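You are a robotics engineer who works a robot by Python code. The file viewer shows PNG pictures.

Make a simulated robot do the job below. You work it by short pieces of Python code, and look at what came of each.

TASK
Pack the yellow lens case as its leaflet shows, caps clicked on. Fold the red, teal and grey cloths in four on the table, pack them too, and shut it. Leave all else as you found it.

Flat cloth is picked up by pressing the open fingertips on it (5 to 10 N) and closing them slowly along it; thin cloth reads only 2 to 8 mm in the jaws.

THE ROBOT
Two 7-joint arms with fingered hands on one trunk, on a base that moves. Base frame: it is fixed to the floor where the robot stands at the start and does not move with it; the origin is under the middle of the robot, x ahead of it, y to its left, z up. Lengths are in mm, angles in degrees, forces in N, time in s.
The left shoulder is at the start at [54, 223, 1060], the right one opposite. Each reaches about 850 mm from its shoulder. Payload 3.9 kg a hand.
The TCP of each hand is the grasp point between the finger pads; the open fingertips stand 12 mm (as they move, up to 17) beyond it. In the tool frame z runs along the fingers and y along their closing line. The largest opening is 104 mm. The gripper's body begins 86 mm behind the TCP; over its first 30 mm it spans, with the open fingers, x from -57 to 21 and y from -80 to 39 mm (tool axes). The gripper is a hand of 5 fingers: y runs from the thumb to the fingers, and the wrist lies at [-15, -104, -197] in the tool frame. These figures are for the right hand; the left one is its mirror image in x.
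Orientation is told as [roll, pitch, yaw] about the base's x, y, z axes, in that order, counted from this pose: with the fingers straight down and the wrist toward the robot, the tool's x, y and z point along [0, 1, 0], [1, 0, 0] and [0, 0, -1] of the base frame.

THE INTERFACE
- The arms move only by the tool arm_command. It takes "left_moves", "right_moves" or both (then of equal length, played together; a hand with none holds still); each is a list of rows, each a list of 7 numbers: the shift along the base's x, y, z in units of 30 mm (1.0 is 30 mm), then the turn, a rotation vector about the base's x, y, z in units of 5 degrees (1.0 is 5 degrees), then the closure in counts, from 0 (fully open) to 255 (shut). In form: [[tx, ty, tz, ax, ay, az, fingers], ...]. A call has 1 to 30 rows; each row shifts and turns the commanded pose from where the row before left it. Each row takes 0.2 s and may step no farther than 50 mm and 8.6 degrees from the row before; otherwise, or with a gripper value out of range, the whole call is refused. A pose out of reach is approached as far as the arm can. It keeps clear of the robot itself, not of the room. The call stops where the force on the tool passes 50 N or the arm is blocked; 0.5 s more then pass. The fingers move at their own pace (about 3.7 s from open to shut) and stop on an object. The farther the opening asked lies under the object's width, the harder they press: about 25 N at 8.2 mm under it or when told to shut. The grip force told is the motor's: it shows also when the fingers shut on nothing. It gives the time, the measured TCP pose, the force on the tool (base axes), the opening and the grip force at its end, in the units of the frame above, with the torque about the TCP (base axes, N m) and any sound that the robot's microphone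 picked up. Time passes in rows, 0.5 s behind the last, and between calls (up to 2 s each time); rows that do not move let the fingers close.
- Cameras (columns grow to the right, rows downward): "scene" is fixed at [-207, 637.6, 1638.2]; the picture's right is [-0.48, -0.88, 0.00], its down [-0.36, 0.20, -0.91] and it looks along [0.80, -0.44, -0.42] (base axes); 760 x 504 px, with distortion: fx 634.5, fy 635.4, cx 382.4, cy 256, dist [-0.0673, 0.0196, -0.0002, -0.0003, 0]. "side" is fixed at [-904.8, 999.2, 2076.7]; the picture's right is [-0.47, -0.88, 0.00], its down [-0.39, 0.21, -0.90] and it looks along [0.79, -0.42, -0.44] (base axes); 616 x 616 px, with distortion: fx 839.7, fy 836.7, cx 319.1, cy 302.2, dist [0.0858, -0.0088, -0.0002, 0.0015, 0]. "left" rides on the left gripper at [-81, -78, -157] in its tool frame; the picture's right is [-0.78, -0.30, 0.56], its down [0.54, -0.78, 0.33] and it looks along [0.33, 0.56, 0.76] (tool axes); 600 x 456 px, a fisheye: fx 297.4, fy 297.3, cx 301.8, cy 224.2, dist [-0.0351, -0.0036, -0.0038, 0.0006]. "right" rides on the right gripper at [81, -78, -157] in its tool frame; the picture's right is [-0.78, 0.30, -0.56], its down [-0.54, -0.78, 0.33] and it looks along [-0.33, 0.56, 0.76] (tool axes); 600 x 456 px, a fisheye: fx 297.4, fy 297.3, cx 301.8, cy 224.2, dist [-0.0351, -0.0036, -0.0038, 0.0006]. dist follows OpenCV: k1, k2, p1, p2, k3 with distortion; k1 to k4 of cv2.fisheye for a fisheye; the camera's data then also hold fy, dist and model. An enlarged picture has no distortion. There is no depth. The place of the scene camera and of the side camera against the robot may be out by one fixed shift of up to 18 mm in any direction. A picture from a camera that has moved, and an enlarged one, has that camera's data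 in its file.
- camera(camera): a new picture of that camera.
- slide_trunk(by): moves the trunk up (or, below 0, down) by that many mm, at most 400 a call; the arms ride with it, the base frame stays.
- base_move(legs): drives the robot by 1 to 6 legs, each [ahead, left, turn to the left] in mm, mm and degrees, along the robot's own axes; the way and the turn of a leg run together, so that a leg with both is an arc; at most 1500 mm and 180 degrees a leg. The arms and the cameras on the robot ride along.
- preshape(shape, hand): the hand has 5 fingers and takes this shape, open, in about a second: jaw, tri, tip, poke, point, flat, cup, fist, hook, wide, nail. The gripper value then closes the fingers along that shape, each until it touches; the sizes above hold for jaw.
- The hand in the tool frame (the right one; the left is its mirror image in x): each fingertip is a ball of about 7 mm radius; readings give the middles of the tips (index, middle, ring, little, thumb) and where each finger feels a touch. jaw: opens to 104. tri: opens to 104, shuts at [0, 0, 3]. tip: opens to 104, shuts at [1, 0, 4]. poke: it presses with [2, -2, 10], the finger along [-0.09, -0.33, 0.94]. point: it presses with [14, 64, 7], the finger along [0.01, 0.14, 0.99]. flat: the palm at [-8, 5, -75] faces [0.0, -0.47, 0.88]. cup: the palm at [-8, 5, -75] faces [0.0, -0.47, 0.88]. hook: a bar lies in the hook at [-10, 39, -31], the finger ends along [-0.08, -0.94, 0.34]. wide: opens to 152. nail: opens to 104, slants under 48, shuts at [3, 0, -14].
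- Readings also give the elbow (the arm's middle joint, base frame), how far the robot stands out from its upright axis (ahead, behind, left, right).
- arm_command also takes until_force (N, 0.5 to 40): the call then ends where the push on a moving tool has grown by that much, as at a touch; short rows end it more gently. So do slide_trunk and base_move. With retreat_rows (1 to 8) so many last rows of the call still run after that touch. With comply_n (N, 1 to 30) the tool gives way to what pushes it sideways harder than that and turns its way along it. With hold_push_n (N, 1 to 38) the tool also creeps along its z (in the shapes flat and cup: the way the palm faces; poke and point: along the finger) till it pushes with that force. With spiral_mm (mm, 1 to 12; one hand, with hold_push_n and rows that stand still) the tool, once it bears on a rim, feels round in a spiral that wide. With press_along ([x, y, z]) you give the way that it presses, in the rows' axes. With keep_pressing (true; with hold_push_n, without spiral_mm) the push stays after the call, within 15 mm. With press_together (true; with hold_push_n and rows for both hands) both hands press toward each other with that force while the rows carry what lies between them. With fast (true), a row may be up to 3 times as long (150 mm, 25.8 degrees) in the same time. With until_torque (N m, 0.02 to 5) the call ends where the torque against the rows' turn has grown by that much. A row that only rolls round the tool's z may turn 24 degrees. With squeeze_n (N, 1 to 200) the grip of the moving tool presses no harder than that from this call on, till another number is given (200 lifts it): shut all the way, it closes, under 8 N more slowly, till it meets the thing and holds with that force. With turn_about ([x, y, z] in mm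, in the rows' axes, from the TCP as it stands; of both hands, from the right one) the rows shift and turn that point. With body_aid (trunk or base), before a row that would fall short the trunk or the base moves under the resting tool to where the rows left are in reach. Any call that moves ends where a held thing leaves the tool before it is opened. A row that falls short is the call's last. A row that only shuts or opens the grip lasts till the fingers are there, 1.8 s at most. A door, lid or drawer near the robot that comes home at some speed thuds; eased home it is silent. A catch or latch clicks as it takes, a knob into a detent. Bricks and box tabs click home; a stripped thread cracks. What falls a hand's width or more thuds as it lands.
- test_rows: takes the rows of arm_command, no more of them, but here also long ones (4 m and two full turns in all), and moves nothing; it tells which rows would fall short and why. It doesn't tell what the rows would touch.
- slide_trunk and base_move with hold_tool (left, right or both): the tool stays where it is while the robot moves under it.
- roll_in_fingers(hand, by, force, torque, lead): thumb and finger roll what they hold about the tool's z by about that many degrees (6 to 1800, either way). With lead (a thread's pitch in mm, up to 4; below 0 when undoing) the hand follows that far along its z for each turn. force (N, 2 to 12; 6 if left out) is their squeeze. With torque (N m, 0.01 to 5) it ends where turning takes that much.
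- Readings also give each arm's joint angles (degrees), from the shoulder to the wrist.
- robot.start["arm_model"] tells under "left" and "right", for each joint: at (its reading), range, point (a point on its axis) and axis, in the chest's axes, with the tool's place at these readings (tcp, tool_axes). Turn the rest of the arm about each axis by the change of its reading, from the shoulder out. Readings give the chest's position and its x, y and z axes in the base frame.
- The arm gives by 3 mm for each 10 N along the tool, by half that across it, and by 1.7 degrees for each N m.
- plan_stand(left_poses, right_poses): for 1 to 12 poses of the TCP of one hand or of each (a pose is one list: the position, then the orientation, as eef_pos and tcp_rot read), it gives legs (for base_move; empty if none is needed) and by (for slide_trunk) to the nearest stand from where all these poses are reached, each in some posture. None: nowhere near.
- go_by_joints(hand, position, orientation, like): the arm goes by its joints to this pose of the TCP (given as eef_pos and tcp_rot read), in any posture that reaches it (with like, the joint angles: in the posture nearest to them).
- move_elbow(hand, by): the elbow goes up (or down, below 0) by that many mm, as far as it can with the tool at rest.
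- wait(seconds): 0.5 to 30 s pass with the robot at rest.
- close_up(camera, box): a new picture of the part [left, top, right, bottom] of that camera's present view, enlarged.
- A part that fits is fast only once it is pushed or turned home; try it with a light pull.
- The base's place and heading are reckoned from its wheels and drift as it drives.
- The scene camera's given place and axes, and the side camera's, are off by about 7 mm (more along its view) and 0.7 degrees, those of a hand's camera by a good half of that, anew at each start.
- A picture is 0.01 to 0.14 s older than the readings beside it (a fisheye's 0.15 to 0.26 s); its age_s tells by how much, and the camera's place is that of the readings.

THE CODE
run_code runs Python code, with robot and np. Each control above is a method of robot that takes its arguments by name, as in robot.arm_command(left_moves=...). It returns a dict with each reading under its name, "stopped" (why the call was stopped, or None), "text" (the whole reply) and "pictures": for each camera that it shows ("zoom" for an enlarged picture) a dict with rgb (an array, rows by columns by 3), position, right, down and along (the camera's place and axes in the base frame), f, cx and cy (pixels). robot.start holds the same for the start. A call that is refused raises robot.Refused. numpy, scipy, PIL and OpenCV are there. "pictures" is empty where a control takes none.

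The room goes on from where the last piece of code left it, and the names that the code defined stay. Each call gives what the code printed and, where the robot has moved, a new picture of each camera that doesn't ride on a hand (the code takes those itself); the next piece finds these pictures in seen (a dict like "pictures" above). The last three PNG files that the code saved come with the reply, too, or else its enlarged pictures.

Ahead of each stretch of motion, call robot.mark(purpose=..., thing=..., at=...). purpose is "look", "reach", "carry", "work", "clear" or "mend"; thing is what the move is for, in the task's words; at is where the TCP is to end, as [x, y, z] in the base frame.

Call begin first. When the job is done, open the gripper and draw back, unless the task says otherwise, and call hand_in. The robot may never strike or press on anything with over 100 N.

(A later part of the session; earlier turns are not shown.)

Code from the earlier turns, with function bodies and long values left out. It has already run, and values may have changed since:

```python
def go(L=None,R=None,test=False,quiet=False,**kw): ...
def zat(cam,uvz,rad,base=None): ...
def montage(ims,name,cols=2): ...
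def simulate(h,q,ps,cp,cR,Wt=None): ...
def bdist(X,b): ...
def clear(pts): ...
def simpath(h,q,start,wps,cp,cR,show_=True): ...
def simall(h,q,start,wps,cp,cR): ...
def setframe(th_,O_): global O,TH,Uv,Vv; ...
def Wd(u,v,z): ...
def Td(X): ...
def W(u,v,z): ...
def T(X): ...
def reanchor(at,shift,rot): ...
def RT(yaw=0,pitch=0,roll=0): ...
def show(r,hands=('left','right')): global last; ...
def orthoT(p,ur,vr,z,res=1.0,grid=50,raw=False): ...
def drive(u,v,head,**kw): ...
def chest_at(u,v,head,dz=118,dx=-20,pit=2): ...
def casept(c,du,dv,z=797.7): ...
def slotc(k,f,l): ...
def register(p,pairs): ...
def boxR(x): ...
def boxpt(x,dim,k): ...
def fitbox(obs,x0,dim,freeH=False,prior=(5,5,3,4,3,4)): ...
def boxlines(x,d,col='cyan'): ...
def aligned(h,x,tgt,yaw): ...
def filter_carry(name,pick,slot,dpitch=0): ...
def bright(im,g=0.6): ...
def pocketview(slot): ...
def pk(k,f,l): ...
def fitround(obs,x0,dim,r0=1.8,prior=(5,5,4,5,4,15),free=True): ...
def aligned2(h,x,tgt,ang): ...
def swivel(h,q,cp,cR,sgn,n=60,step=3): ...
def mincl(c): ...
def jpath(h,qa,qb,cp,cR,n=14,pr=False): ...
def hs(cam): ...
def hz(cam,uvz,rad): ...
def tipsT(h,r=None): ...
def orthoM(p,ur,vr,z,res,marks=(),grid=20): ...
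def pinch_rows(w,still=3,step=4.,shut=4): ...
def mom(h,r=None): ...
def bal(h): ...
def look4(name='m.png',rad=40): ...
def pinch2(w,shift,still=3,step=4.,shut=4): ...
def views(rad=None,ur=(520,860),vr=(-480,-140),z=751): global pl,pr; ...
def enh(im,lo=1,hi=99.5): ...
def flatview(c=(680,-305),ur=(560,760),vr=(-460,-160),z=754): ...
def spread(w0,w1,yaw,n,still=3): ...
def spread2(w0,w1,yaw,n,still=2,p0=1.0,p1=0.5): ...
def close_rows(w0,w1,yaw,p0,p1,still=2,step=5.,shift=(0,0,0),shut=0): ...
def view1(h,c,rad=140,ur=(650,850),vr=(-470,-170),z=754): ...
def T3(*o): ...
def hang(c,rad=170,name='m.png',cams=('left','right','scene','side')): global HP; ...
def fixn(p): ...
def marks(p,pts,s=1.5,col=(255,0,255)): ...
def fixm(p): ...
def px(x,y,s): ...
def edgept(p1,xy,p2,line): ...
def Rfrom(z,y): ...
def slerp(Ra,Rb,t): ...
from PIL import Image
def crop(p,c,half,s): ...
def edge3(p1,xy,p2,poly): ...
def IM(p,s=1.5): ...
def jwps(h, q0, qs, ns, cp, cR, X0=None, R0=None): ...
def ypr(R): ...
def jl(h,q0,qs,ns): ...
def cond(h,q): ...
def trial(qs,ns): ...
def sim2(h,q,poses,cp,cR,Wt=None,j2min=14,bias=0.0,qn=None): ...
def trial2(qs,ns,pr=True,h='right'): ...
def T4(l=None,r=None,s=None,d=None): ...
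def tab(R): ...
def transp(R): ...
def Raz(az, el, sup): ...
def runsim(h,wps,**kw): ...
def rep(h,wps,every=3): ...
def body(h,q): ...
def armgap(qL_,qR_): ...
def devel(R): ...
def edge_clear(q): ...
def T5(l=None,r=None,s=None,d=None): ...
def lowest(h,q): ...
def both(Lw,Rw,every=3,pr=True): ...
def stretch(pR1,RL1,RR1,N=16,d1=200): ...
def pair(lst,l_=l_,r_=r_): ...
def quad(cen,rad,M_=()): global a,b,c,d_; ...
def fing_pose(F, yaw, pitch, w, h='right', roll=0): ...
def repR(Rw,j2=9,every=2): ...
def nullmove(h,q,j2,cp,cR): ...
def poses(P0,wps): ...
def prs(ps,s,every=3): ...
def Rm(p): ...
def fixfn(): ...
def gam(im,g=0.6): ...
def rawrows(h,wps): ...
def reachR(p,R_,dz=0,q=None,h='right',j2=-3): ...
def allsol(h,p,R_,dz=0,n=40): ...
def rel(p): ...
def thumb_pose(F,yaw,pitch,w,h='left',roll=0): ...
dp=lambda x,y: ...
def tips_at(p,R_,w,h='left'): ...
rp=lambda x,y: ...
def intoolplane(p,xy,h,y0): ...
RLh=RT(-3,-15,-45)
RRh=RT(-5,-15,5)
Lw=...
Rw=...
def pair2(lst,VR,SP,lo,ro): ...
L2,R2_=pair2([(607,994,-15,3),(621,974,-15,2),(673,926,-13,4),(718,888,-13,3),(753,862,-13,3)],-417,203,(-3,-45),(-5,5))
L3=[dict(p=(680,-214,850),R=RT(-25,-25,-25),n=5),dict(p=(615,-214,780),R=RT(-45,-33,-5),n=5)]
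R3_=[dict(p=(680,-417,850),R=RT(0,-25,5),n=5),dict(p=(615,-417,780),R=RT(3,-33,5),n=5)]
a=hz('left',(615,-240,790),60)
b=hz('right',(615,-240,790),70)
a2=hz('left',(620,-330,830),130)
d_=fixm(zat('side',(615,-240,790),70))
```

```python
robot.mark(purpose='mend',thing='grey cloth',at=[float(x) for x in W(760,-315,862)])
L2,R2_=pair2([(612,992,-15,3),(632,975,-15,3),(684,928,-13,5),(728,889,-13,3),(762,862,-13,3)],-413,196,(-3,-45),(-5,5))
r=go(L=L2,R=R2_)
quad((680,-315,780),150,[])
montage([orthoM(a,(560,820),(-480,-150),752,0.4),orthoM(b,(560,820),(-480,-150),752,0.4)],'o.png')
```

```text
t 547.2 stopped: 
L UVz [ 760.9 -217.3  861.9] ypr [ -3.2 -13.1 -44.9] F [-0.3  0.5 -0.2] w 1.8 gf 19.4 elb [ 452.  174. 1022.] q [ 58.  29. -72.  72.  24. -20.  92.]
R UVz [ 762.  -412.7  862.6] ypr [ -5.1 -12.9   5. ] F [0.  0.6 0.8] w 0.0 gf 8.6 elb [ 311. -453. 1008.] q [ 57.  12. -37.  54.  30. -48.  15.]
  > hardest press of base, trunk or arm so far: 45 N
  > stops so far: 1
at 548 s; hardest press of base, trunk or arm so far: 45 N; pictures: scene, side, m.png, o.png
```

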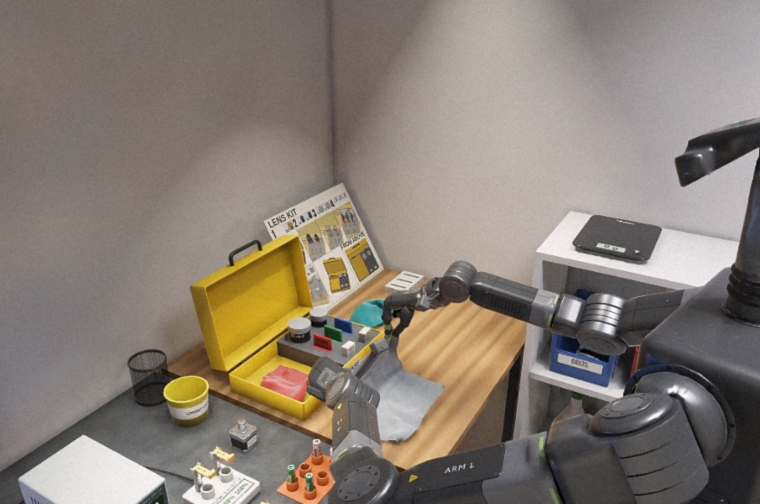

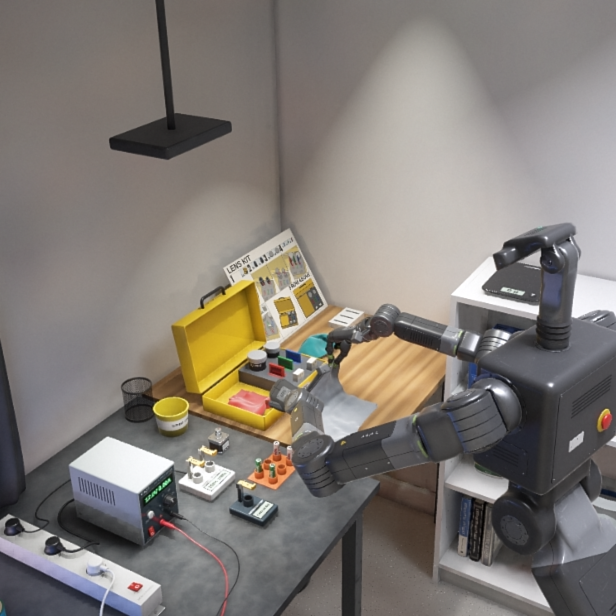

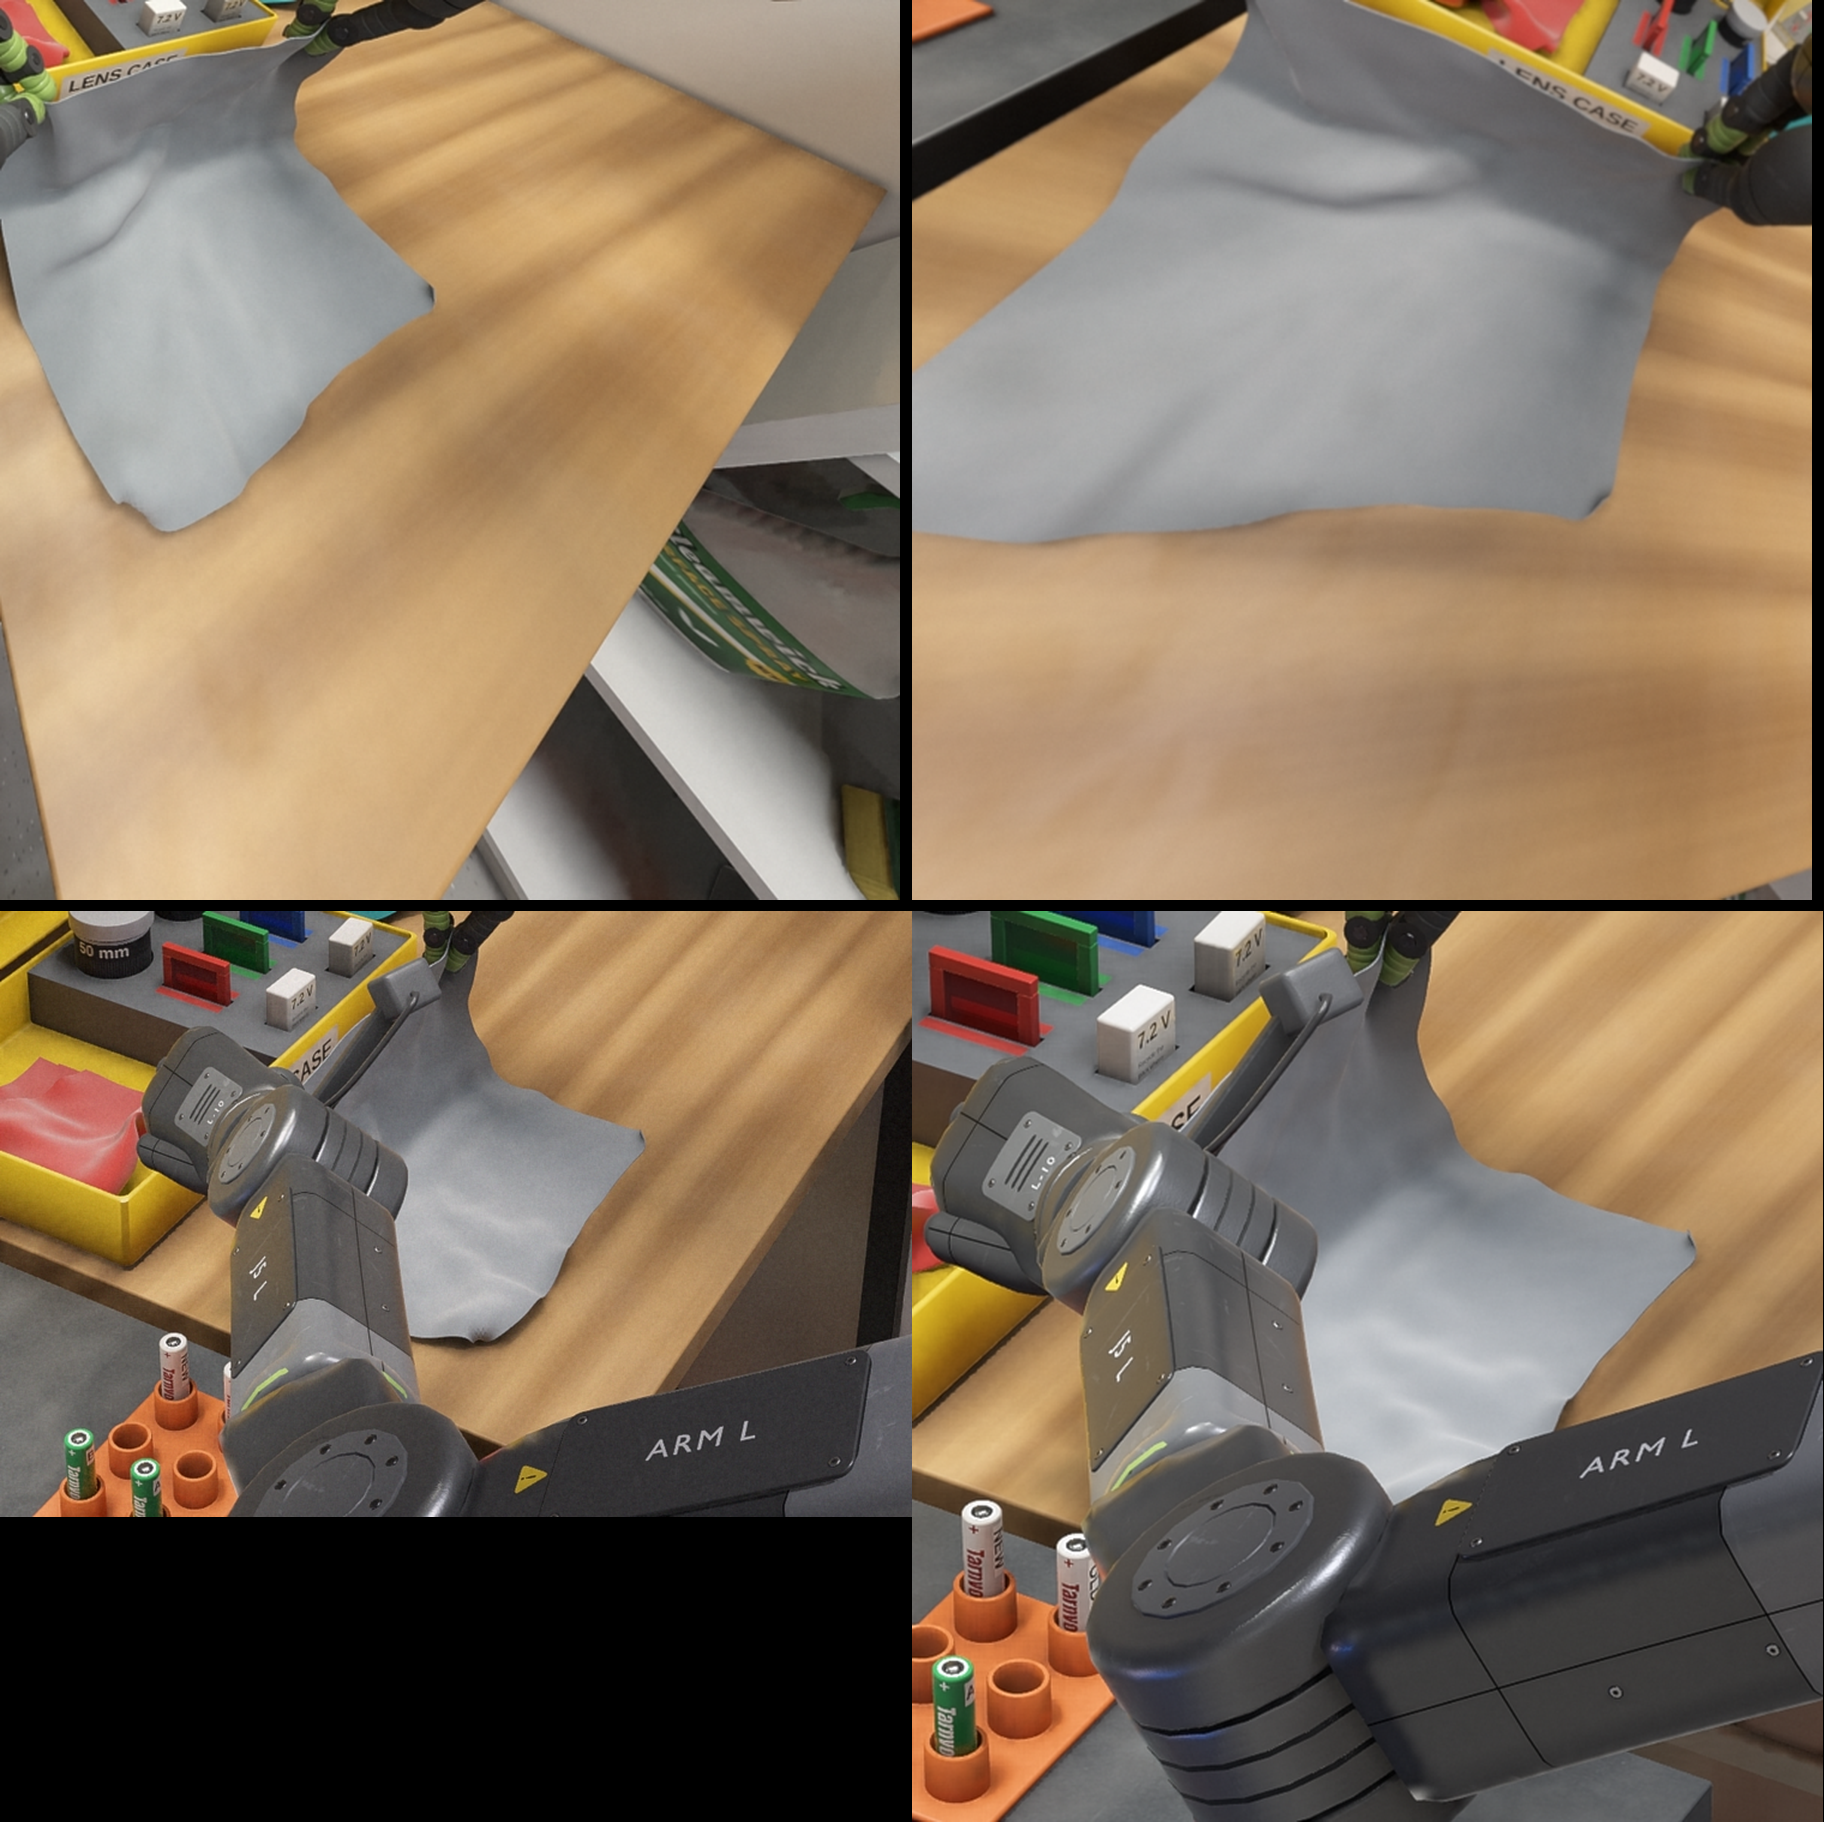

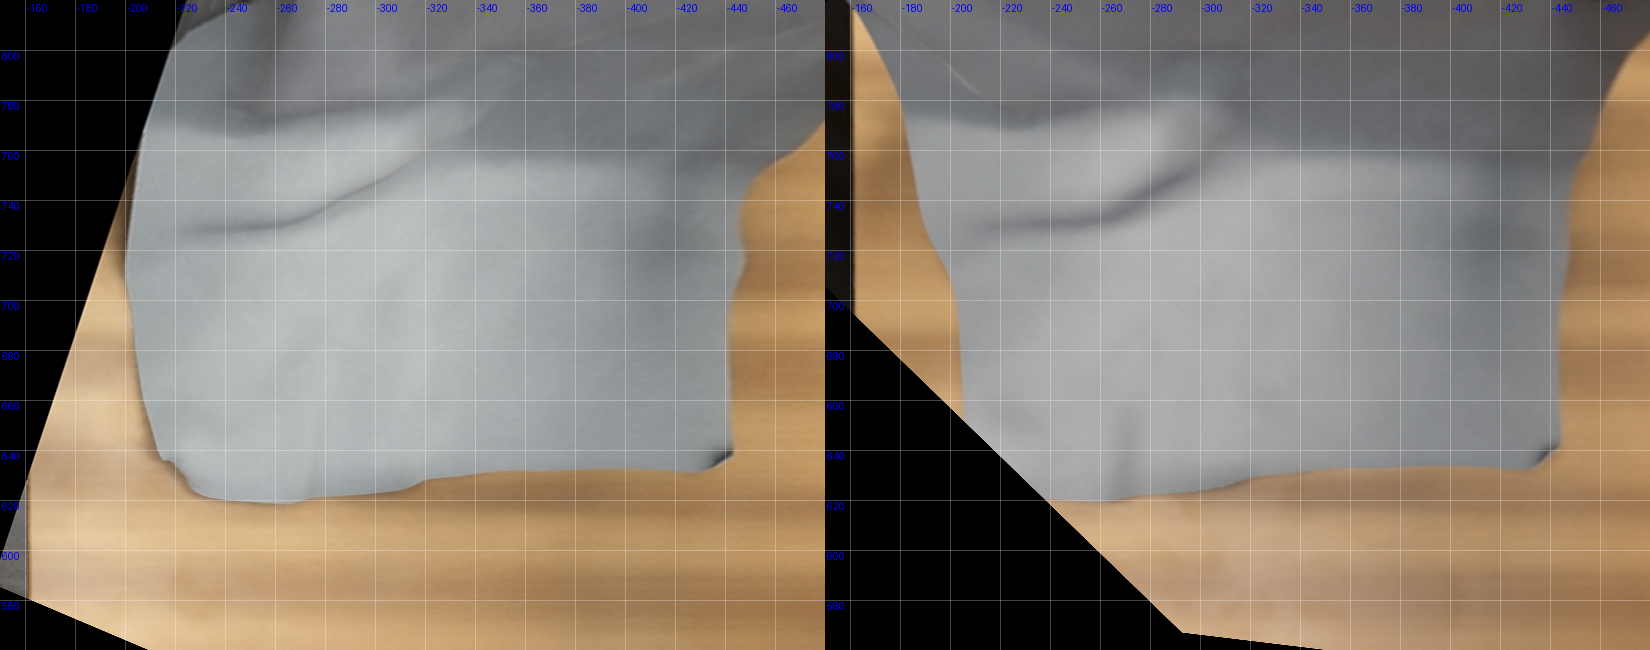

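```python
robot.mark(purpose='work',thing='grey cloth',at=[float(x) for x in W(646,-320,779)])
Lw=[];Rw=[]
for t,(U_,z_,n) in zip((0.2,0.45,0.7,0.9,1),[(735,862,2),(702,845,3),(673,816,3),(654,791,2),(647,779,2)]):
    Lw.append(dict(p=(U_-8*t,-217-4*t,z_),R=slerp(RT(-3,-13,-45),RT(-42,-33,-8),t),n=n)); Rw.append(dict(p=(U_+7*t,-413-3*t,z_),R=slerp(RT(-5,-13,5),RT(3,-33,8),t),n=n))
both(Lw,Rw,4)
r=go(L=Lw,R=Rw)
quad((670,-320,770),150,[])
montage([orthoM(a,(560,820),(-480,-150),752,0.4),orthoM(b,(560,820),(-480,-150),752,0.4)],'o.png')
```

```text
3 L [ 710 -218  851] [ 53  32 -71  83   9 -23  88] R [ 716 -414  851] [ 45  20 -36  72  30 -42  16] elbR [ 251 -486  962] d 196 140 shelf 89 err 0.00 0.00
7 L [ 667 -220  816] [ 47  33 -71  87  -5 -22  83] R [ 678 -415  816] [ 34  25 -35  78  31 -30  14] elbR [ 197 -500  934] d 196 146 shelf 75 err 0.00 0.00
11 L [ 639 -221  779] [ 41  32 -71  87 -17 -19  78] R [ 654 -416  779] [ 29  28 -39  77  36 -15  10] elbR [ 166 -511  926] d 196 146 shelf 64 err 0.00 0.00
t 551.1 stopped: 
L UVz [ 638.3 -221.6  779.4] ypr [-42.2 -33.3  -8. ] F [ 0.7  0.4 -0.2] w 1.8 gf 19.7 elb [395. 204. 961.] q [ 41.  32. -70.  87. -17. -19.  78.]
R UVz [ 653.3 -415.3  779.8] ypr [  2.8 -32.7   8.1] F [0.5 0.6 0.9] w 0.0 gf 9.2 elb [ 165. -508.  925.] q [ 29.  28. -38.  78.  35. -16.  10.]
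  > hardest press of base, trunk or arm so far: 45 N
  > stops so far: 1
at 551 s; hardest press of base, trunk or arm so far: 45 N; pictures: scene, side, m.png, o.png
```

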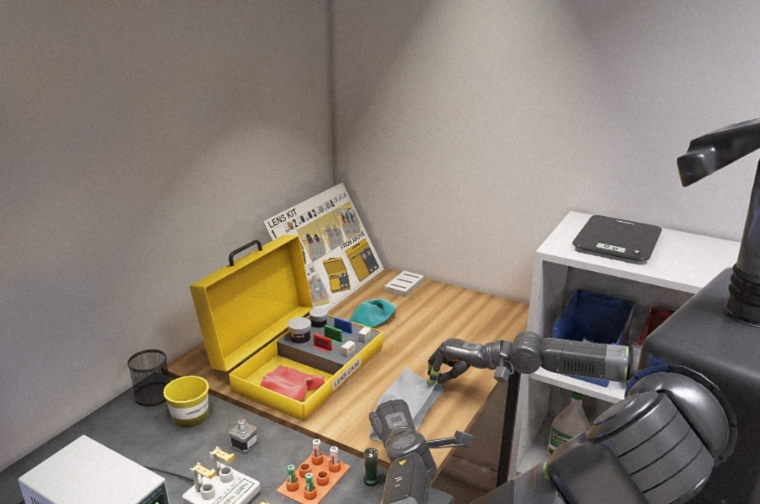

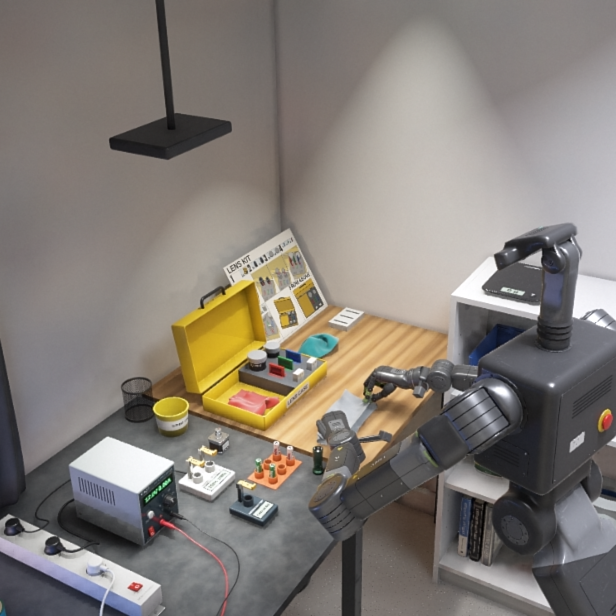

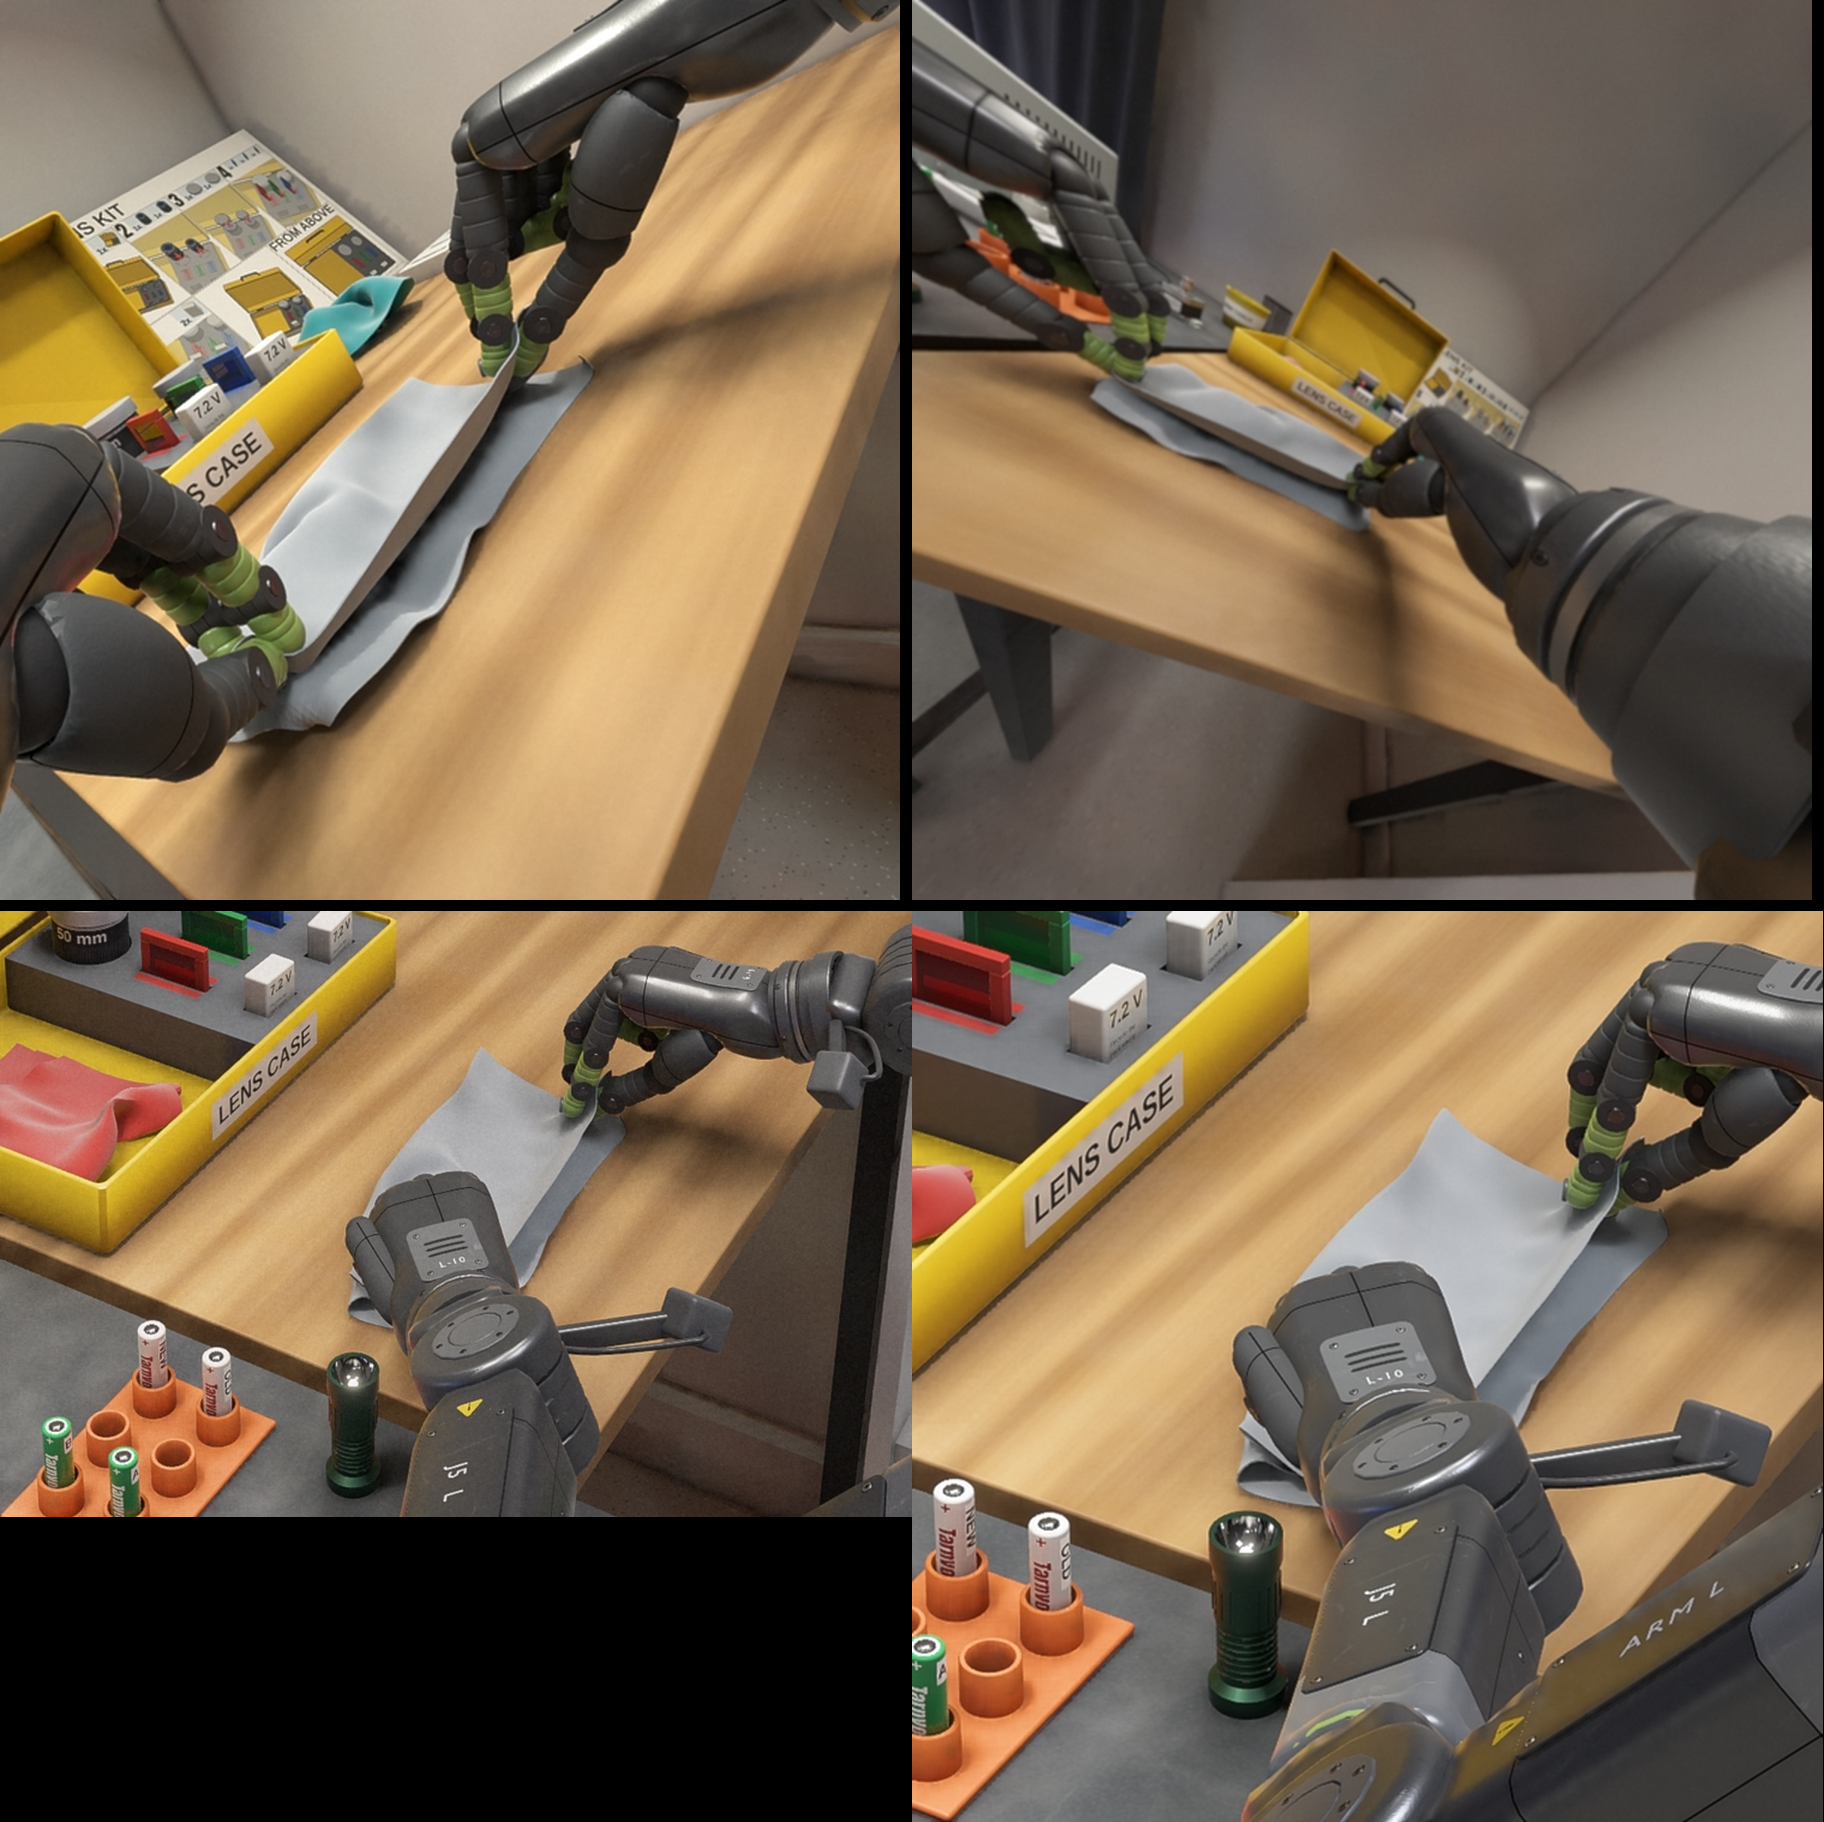

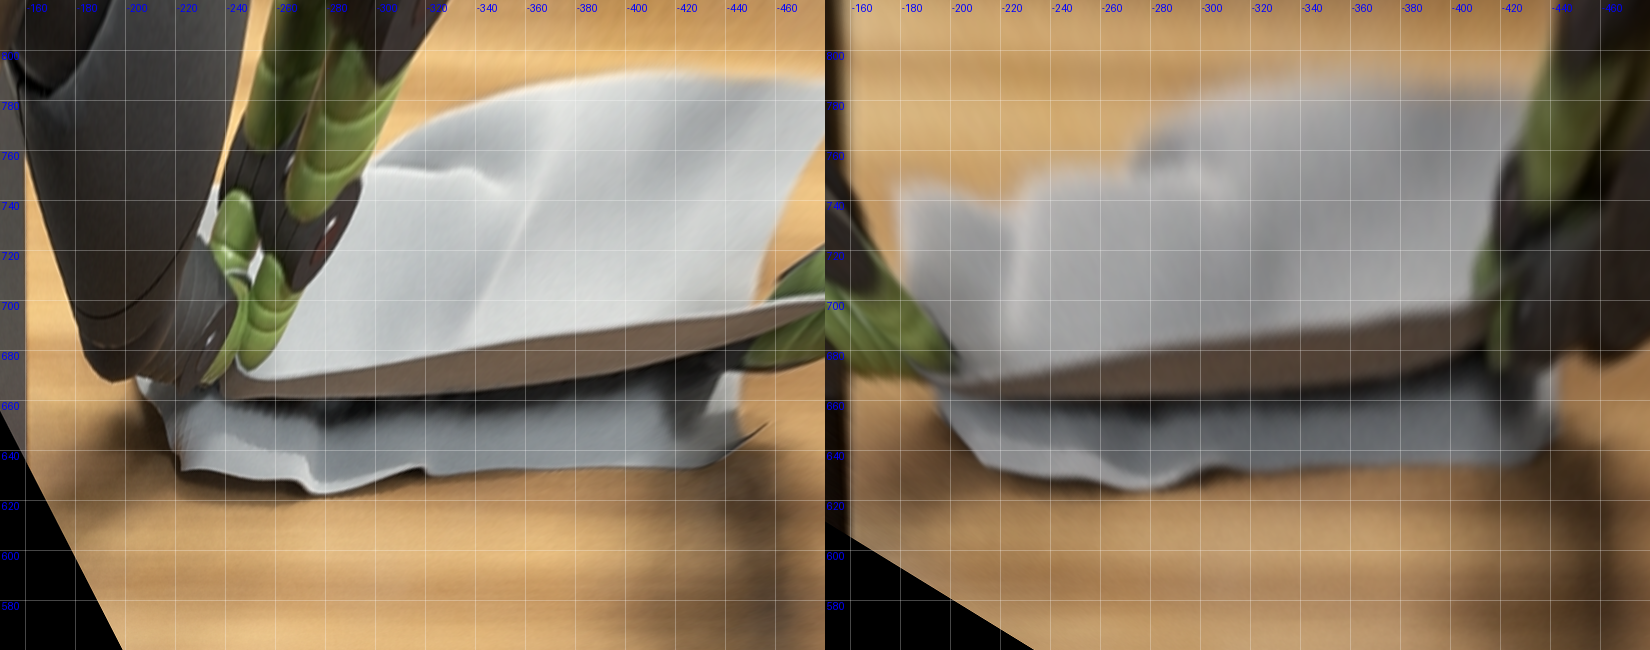

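```python
quad((705,-215,765),55,[(720,-200,752),(740,-200,752),(700,-200,752)])
```

```text
at 551 s; hardest press of base, trunk or arm so far: 45 N; pictures: m.png
```

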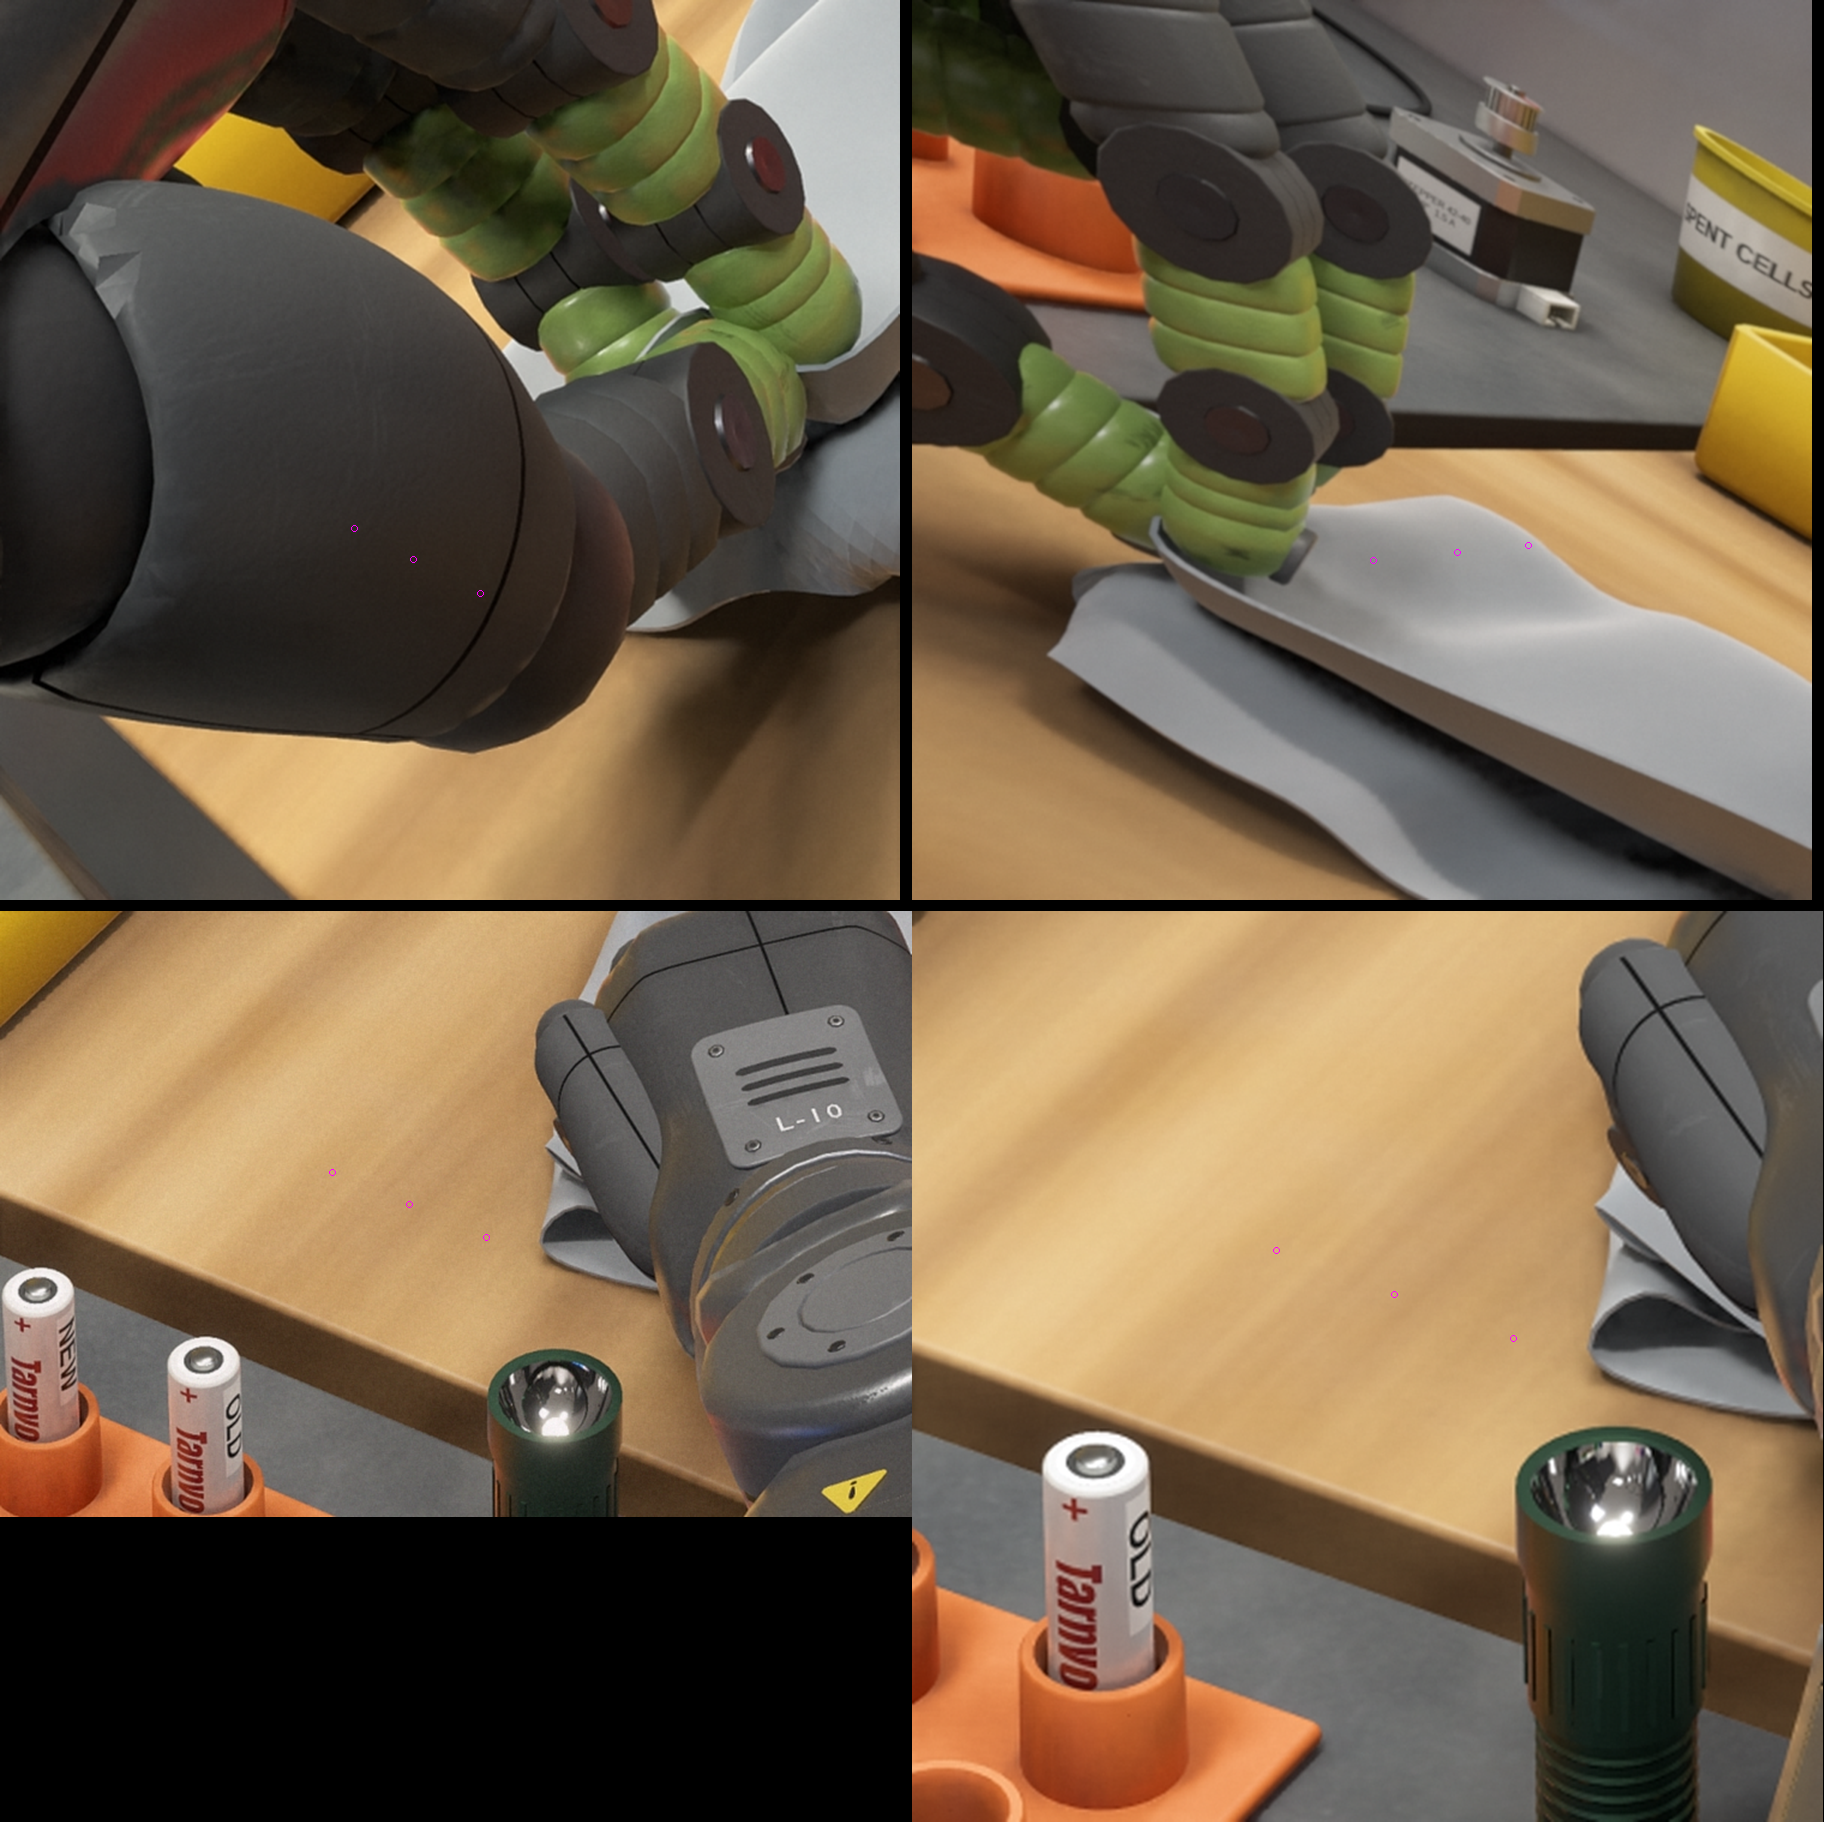

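```python
robot.mark(purpose='mend',thing='grey cloth',at=[float(x) for x in W(800,-318,825)])
RLe=RT(-42,-33,-8); RRe=RT(3,-33,8); RLm=RT(-5,-10,-35); RRm=RT(-3,-10,5)
Lw=[];Rw=[]
for t,(U_,z_,n) in zip((0.3,0.6,0.9,1,1),[(665,830,2),(705,875,3),(760,885,3),(798,850,3),(804,822,2)]):
    Lw.append(dict(p=(U_-6*(1-t),-219,z_),R=slerp(RLe,RLm,t),n=n)); Rw.append(dict(p=(U_+5*(1-t),-416.5,z_),R=slerp(RRe,RRm,t),n=n))
both(Lw,Rw,4)
r=go(L=Lw,R=Rw)
quad((720,-300,770),130,[])
```

```text
3 L [ 689 -219  860] [ 56  34 -75  89  12 -31  81] R [ 694 -417  860] [ 42  24 -35  78  33 -43  15] elbR [ 230 -503  958] d 198 134 shelf 72 err 0.00 0.00
7 L [ 759 -219  885] [ 66  29 -77  74  34 -31  80] R [ 760 -417  885] [ 60  13 -38  53  36 -50  10] elbR [ 315 -462 1021] d 198 117 shelf 113 err 0.00 0.00
11 L [ 801 -219  836] [ 67  21 -82  53  47 -20  71] R [ 801 -417  836] [ 73  -3 -35   8  47 -32 -13] elbR [ 372 -385 1099] d 198 112 shelf 172 err 0.00 0.02
12 L [ 804 -219  822] [ 66  19 -83  49  49 -17  69] R [ 804 -416  822] [ 72  -3 -35   8  47 -30 -13] elbR [ 371 -383 1093] d 198 110 shelf 173 err 0.00 0.04
t 554.1 stopped: 
L UVz [ 800.1 -218.6  836. ] ypr [ -4.9 -10.2 -34.9] F [ 0.3  0.5 -0.3] w 0.0 gf 20.0 elb [ 472.  126. 1048.] q [ 66.  22. -80.  55.  43. -22.  73.]
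R UVz [ 800.7 -415.1  842.5] ypr [ -3.  -10.1   5.4] F [-0.   0.7  0.9] w 0.0 gf 9.1 elb [ 368. -394. 1086.] q [ 72.  -1. -34.  12.  45. -34. -10.]
  > right hand out of reach, approached as far as the arm can: row 12 (row 12: the arm is stretched; short by 6.0 mm and 0.0 degrees)
  > hardest press of base, trunk or arm so far: 45 N
  > stops so far: 1
at 554 s; hardest press of base, trunk or arm so far: 45 N; pictures: scene, side, m.png
```

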